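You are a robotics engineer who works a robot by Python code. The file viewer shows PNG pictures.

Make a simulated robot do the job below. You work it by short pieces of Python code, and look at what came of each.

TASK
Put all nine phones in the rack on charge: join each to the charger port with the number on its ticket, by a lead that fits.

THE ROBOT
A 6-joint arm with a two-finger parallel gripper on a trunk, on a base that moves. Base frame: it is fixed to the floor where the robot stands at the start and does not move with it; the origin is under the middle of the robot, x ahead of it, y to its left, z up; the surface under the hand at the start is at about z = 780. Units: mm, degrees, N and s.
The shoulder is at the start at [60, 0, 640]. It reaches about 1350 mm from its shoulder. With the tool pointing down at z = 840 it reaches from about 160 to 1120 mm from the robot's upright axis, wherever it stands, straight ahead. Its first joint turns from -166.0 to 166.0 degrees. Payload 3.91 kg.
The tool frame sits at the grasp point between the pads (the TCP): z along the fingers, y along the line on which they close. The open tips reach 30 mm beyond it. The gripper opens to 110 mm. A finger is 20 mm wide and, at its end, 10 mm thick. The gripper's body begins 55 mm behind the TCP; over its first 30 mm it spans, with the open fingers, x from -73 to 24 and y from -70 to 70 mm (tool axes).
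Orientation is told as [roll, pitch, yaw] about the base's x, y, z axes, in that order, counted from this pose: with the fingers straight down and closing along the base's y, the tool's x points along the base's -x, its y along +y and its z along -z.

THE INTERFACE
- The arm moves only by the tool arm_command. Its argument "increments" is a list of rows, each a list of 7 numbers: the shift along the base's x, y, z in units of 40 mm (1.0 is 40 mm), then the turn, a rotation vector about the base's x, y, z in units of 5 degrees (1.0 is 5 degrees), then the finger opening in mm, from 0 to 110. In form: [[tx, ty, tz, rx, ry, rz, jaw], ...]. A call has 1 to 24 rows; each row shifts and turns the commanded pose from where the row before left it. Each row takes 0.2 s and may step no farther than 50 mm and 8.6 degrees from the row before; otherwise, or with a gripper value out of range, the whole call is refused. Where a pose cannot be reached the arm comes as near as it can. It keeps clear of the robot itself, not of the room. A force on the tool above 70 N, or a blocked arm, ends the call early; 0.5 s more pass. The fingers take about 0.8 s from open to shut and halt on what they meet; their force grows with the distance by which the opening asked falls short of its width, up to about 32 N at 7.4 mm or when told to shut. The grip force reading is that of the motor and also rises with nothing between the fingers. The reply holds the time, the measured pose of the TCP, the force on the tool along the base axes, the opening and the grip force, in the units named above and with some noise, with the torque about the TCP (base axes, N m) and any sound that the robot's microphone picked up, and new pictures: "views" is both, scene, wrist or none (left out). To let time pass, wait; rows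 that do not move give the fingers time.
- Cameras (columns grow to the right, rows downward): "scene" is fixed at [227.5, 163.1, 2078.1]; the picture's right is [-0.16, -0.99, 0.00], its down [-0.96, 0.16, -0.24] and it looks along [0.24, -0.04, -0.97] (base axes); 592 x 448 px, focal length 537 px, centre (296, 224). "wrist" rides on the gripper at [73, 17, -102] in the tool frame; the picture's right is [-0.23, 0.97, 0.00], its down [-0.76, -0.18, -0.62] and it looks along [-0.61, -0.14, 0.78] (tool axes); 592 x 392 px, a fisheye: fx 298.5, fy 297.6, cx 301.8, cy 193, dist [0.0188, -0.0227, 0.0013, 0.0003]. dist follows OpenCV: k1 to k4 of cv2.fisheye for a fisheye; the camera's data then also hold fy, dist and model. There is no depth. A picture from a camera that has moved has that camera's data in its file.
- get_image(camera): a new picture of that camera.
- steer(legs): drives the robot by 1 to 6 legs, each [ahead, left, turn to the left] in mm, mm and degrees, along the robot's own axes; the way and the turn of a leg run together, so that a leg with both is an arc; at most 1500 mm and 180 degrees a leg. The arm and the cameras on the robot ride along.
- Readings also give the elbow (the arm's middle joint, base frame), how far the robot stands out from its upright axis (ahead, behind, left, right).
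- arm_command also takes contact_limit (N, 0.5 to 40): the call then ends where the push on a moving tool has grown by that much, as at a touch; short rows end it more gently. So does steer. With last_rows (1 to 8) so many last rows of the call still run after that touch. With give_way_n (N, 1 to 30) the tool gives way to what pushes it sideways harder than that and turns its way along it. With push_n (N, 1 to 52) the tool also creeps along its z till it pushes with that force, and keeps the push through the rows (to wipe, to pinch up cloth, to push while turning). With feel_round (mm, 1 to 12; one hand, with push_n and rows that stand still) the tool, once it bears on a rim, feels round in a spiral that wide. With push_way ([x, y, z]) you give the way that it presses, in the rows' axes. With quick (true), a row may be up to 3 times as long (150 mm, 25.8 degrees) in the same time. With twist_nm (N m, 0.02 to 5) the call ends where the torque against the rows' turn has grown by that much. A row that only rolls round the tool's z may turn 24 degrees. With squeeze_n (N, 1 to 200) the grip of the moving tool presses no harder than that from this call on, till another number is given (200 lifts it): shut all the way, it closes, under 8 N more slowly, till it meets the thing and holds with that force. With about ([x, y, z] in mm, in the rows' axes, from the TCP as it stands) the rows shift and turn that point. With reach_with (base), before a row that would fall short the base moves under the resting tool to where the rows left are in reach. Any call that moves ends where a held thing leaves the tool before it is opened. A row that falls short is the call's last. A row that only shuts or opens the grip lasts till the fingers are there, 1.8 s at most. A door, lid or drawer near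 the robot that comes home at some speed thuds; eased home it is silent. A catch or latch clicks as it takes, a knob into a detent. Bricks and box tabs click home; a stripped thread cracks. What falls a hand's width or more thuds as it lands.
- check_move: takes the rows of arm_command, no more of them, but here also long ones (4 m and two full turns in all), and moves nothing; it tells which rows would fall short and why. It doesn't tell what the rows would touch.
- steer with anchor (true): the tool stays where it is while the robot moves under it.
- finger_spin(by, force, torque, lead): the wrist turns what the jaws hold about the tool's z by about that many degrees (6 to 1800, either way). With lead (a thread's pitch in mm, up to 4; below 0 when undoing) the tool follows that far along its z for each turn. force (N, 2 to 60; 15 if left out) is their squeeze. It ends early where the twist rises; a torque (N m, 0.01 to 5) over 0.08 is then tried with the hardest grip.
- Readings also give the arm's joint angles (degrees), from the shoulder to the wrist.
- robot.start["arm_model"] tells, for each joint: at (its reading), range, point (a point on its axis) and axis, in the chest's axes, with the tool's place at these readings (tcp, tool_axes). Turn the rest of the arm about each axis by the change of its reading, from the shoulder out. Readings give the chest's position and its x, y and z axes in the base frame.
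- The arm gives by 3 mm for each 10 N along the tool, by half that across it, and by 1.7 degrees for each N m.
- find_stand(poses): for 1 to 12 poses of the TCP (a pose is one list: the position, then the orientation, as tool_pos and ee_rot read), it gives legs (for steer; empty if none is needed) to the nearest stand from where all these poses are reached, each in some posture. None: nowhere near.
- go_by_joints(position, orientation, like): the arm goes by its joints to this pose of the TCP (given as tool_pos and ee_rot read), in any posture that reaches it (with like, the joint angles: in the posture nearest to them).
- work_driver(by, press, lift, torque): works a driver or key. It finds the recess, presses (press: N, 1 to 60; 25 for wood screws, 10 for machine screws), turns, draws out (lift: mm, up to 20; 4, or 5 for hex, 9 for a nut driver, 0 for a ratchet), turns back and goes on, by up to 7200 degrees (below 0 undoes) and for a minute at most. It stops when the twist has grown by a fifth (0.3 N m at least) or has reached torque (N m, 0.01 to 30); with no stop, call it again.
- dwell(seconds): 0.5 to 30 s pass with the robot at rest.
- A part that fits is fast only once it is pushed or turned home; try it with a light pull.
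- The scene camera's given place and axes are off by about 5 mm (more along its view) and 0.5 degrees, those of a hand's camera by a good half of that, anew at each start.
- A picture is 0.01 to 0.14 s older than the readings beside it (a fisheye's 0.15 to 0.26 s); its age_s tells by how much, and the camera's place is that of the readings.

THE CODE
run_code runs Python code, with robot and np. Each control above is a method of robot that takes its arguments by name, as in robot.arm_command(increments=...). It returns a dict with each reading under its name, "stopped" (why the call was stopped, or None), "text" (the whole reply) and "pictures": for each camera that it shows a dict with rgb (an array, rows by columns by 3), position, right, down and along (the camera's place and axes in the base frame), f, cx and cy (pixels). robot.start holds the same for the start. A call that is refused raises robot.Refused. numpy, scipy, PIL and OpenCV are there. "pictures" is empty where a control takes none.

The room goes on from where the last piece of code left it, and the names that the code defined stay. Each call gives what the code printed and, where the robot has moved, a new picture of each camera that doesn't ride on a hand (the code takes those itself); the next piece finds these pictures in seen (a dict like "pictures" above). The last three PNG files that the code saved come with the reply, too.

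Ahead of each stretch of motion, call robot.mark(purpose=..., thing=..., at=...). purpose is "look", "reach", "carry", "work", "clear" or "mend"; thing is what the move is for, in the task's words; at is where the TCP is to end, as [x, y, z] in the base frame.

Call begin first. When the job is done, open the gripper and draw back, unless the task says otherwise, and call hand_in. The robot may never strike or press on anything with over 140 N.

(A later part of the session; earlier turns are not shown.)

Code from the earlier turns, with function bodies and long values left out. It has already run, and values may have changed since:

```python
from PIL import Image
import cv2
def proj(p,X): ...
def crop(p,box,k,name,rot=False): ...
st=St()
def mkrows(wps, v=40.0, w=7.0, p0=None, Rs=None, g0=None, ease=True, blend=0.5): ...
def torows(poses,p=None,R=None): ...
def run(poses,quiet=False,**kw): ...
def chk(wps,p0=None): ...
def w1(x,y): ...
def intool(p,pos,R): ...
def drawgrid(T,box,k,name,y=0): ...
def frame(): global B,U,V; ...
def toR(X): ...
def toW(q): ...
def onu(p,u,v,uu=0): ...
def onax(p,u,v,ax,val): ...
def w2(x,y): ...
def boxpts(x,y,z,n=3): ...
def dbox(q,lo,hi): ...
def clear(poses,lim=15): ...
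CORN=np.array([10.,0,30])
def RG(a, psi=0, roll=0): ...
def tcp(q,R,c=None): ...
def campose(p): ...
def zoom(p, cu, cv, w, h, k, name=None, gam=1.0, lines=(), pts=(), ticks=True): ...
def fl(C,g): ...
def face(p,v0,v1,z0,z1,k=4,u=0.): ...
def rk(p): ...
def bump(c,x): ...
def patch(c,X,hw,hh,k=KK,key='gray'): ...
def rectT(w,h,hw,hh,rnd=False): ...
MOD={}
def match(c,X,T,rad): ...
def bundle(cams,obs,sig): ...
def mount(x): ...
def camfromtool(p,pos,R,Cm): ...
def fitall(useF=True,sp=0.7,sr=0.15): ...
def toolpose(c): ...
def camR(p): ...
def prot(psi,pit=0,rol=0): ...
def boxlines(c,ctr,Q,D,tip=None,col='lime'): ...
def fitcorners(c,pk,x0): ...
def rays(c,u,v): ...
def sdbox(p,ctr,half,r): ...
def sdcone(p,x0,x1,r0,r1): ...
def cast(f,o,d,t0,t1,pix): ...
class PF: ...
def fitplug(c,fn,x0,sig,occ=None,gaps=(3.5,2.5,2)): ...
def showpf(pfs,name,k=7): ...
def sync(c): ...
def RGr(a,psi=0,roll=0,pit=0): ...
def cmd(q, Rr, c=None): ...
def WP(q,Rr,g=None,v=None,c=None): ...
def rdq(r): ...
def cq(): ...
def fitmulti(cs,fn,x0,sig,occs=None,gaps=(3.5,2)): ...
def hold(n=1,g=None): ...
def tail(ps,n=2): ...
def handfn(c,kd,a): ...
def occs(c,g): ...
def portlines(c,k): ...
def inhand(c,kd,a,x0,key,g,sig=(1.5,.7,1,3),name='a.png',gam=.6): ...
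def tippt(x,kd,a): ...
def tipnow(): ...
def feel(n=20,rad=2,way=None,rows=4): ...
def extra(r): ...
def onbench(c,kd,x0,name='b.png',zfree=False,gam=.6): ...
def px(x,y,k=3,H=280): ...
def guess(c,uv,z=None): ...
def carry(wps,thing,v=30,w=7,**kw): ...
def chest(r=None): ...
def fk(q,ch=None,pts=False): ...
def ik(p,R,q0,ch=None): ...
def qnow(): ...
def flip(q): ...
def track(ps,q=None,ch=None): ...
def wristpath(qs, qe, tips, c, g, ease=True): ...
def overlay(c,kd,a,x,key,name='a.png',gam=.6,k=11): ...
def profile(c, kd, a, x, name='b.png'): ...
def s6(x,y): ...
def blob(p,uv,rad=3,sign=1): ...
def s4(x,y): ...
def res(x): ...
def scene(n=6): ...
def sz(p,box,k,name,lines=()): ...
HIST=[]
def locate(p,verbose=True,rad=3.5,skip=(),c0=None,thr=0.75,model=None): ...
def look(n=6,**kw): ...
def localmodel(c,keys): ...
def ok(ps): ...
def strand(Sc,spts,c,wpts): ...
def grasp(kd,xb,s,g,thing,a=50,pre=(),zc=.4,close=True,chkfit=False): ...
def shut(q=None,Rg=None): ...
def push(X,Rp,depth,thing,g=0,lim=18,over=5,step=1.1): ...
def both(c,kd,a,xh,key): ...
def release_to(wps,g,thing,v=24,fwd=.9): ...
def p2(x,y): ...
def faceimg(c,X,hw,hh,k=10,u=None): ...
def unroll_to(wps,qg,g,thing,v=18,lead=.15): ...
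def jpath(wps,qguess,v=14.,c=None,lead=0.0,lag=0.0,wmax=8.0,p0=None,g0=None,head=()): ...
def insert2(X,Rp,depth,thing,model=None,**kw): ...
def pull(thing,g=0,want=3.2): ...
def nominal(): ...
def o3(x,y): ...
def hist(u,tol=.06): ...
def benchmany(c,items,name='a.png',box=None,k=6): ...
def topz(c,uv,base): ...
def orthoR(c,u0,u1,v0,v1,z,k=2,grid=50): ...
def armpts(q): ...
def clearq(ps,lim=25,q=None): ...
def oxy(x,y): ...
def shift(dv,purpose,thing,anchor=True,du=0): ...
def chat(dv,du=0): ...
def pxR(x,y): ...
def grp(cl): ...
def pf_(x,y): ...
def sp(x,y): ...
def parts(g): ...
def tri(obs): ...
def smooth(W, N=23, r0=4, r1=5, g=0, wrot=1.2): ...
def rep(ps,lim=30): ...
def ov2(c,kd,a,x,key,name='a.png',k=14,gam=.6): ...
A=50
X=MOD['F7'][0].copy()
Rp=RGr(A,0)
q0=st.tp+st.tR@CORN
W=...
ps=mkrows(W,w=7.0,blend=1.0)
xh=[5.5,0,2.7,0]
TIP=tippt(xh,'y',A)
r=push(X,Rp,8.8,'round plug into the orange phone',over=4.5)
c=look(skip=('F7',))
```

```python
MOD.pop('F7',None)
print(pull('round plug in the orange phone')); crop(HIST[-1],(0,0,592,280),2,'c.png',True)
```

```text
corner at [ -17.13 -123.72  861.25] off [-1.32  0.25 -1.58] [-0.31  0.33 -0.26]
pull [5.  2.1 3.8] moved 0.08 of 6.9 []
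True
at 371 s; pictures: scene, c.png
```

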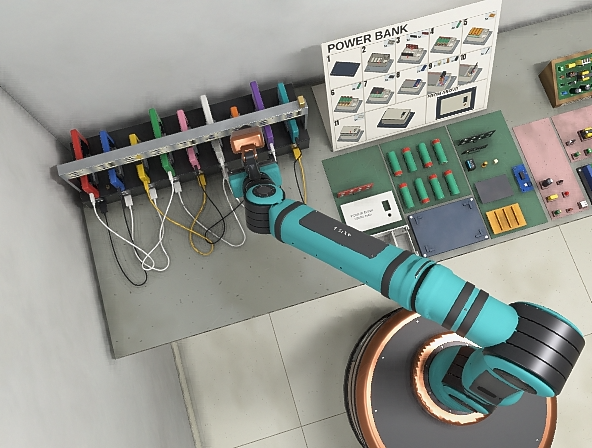

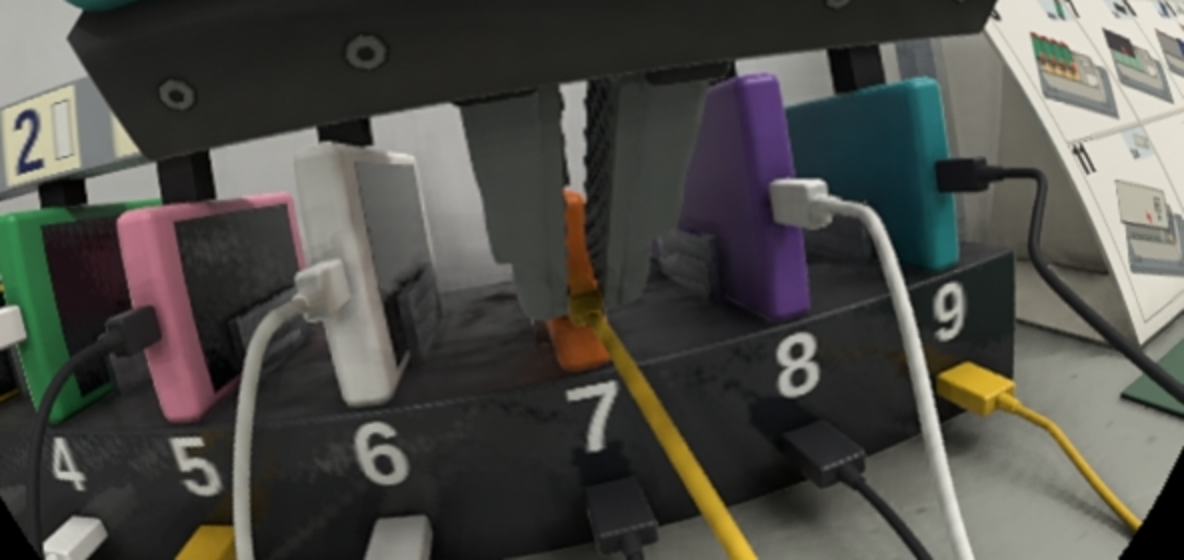

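```python
q0=st.tp+st.tR@CORN; Rr0=st.tR.copy()
r=release_to([WP(q0+[-20,0,18],Rr0,20,10),WP(q0+[-75,8,62],Rr0,30,24),WP([-215,-75,965],RGr(44,10),70,28)],20,'yellow lead in the orange phone',fwd=1.4)
c=look(10); crop(c,(0,0,592,280),2,'a.png',True)
S3=scene(10); orthoR(S3,-300,120,-320,320,800,k=2,grid=1000).save('b.png')
for cc in HIST[-1:]:
    vs=np.arange(300,-300,-.4); zs=np.arange(965,775,-.4); P=np.stack(np.broadcast_arrays(-5.,vs[None,:],zs[:,None]),-1); uv=proj(cc,P).astype(np.float32)
    Image.fromarray(cv2.remap(cc['rgb'],uv[...,0],uv[...,1],cv2.INTER_CUBIC)).save('c.png')
```

```text
{'fing/rack': np.float64(4.2)}
t 374.3 pos [483.5, 210.5, 992.1] rot [-0.4, -43.3, 17.6] F [0.1, 0.0, 0.6] T [0.0, 0.03, 0.02] gap 69.7 0.1 q [-62.1, -5.8, 0.0, 110.3, -40.0, 49.3, 64.3]  
  > mean force: [-0.4, 0.36, 0.16]
loc [ 0.65 -0.1   0.08 -0.23 -0.33  0.  ] D2:0.1 D4:0.3 D5:0.0 D6:0.1 D8:0.1 D9:0.1
corner at [-215.31  -75.48  963.95] off [-1.01  0.73 -0.53] [0.23 0.24 0.1 ]
at 374 s; pictures: scene, a.png, b.png, c.png
```

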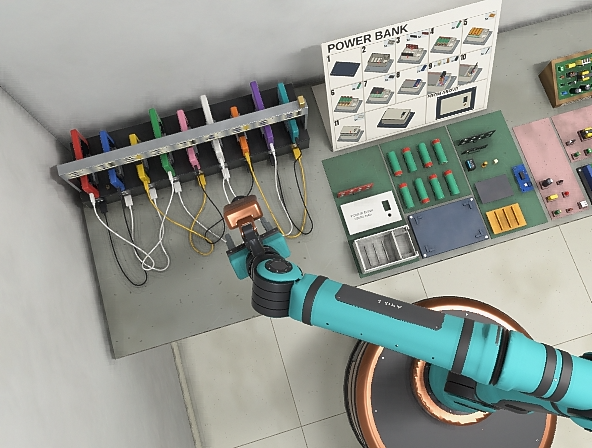

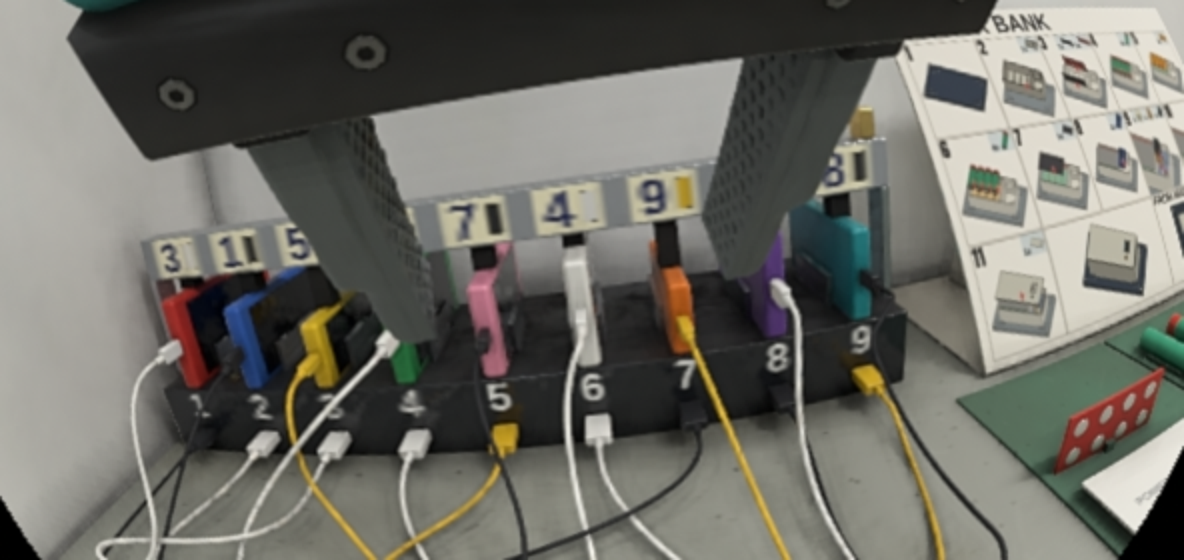

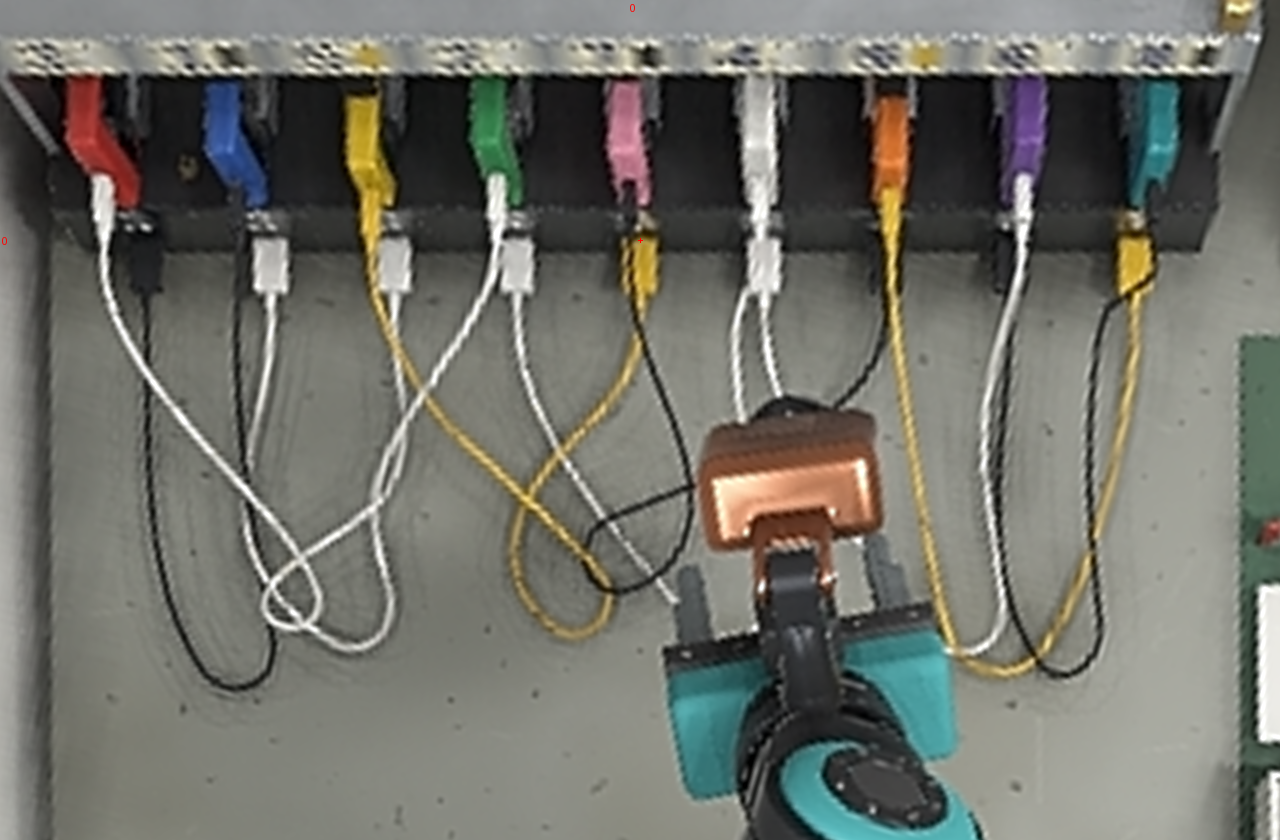

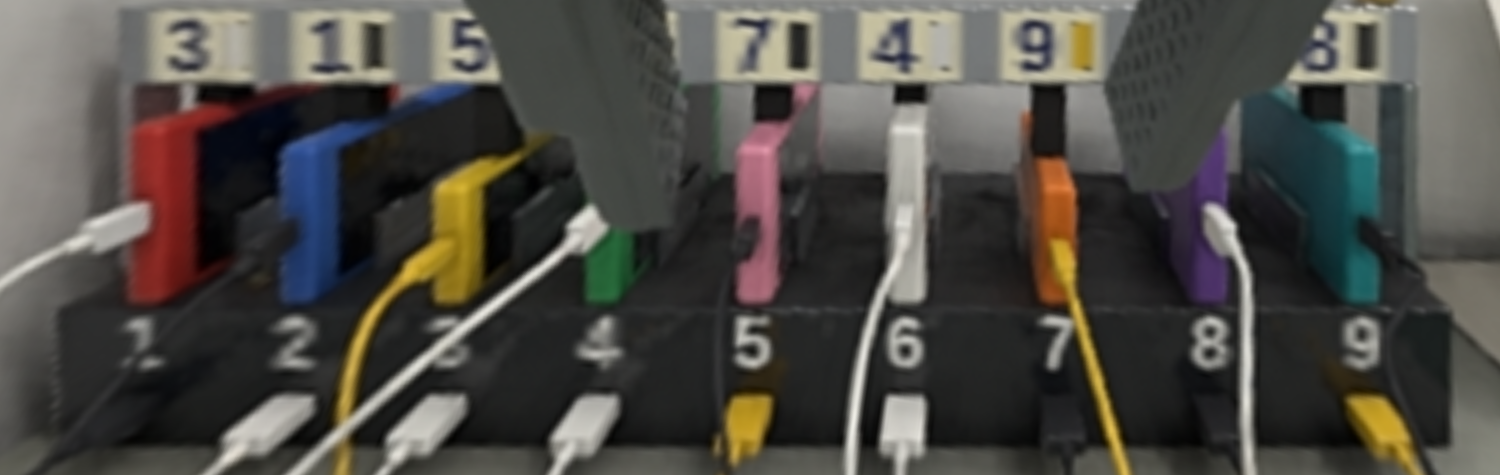

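```python
p0=robot.start['pictures']['scene']['rgb']; p1=S3['rgb']
im=Image.new('RGB',(2*290*2,290*2))
for i,p in enumerate((p0,p1)): im.paste(Image.fromarray(p).crop((302,0,592,290)).resize((580,580),Image.BICUBIC),(i*580,0))
im.save('a.png')
g0=cv2.GaussianBlur(p0.astype(np.float32),(0,0),1); g1=cv2.GaussianBlur(p1.astype(np.float32),(0,0),1); g0*=np.median(g1,axis=(0,1))/np.median(g0,axis=(0,1))
Image.fromarray(np.clip(abs(g0-g1).max(2)*4,0,255).astype(np.uint8)).resize((1184,896)).save('b.png')
```

```text
at 374 s; pictures: a.png, b.png
```

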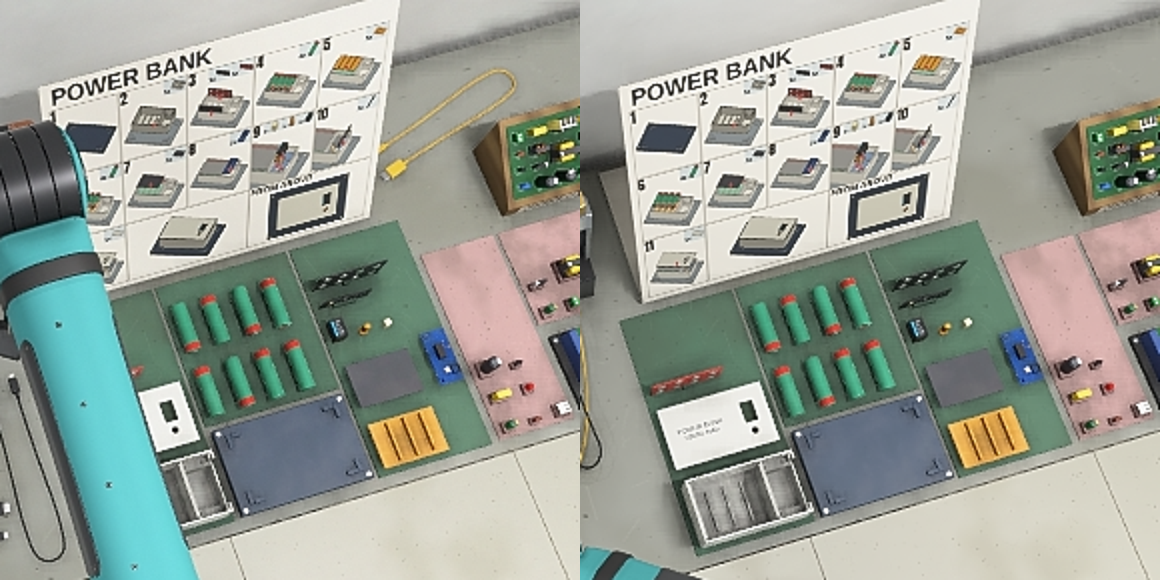

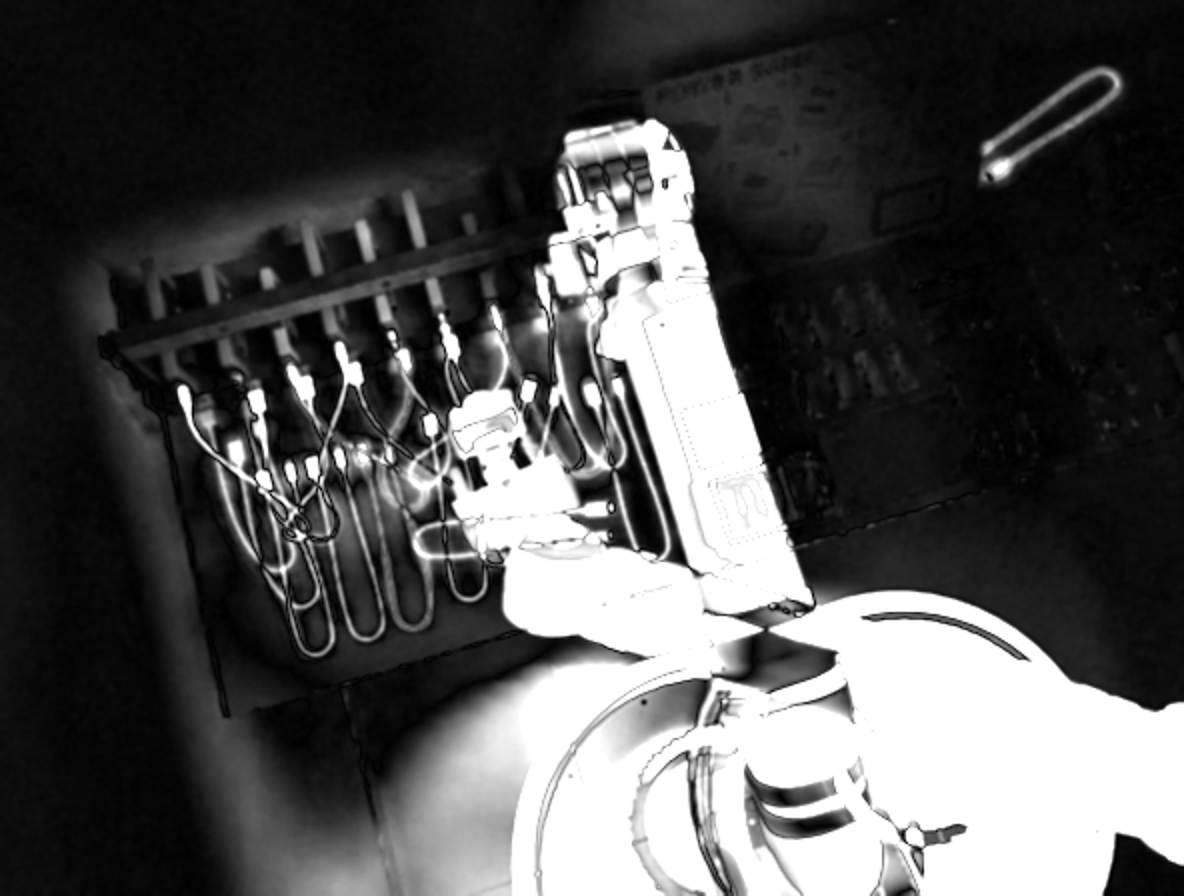

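Request:
hand_in()

```text
Handed in.
```

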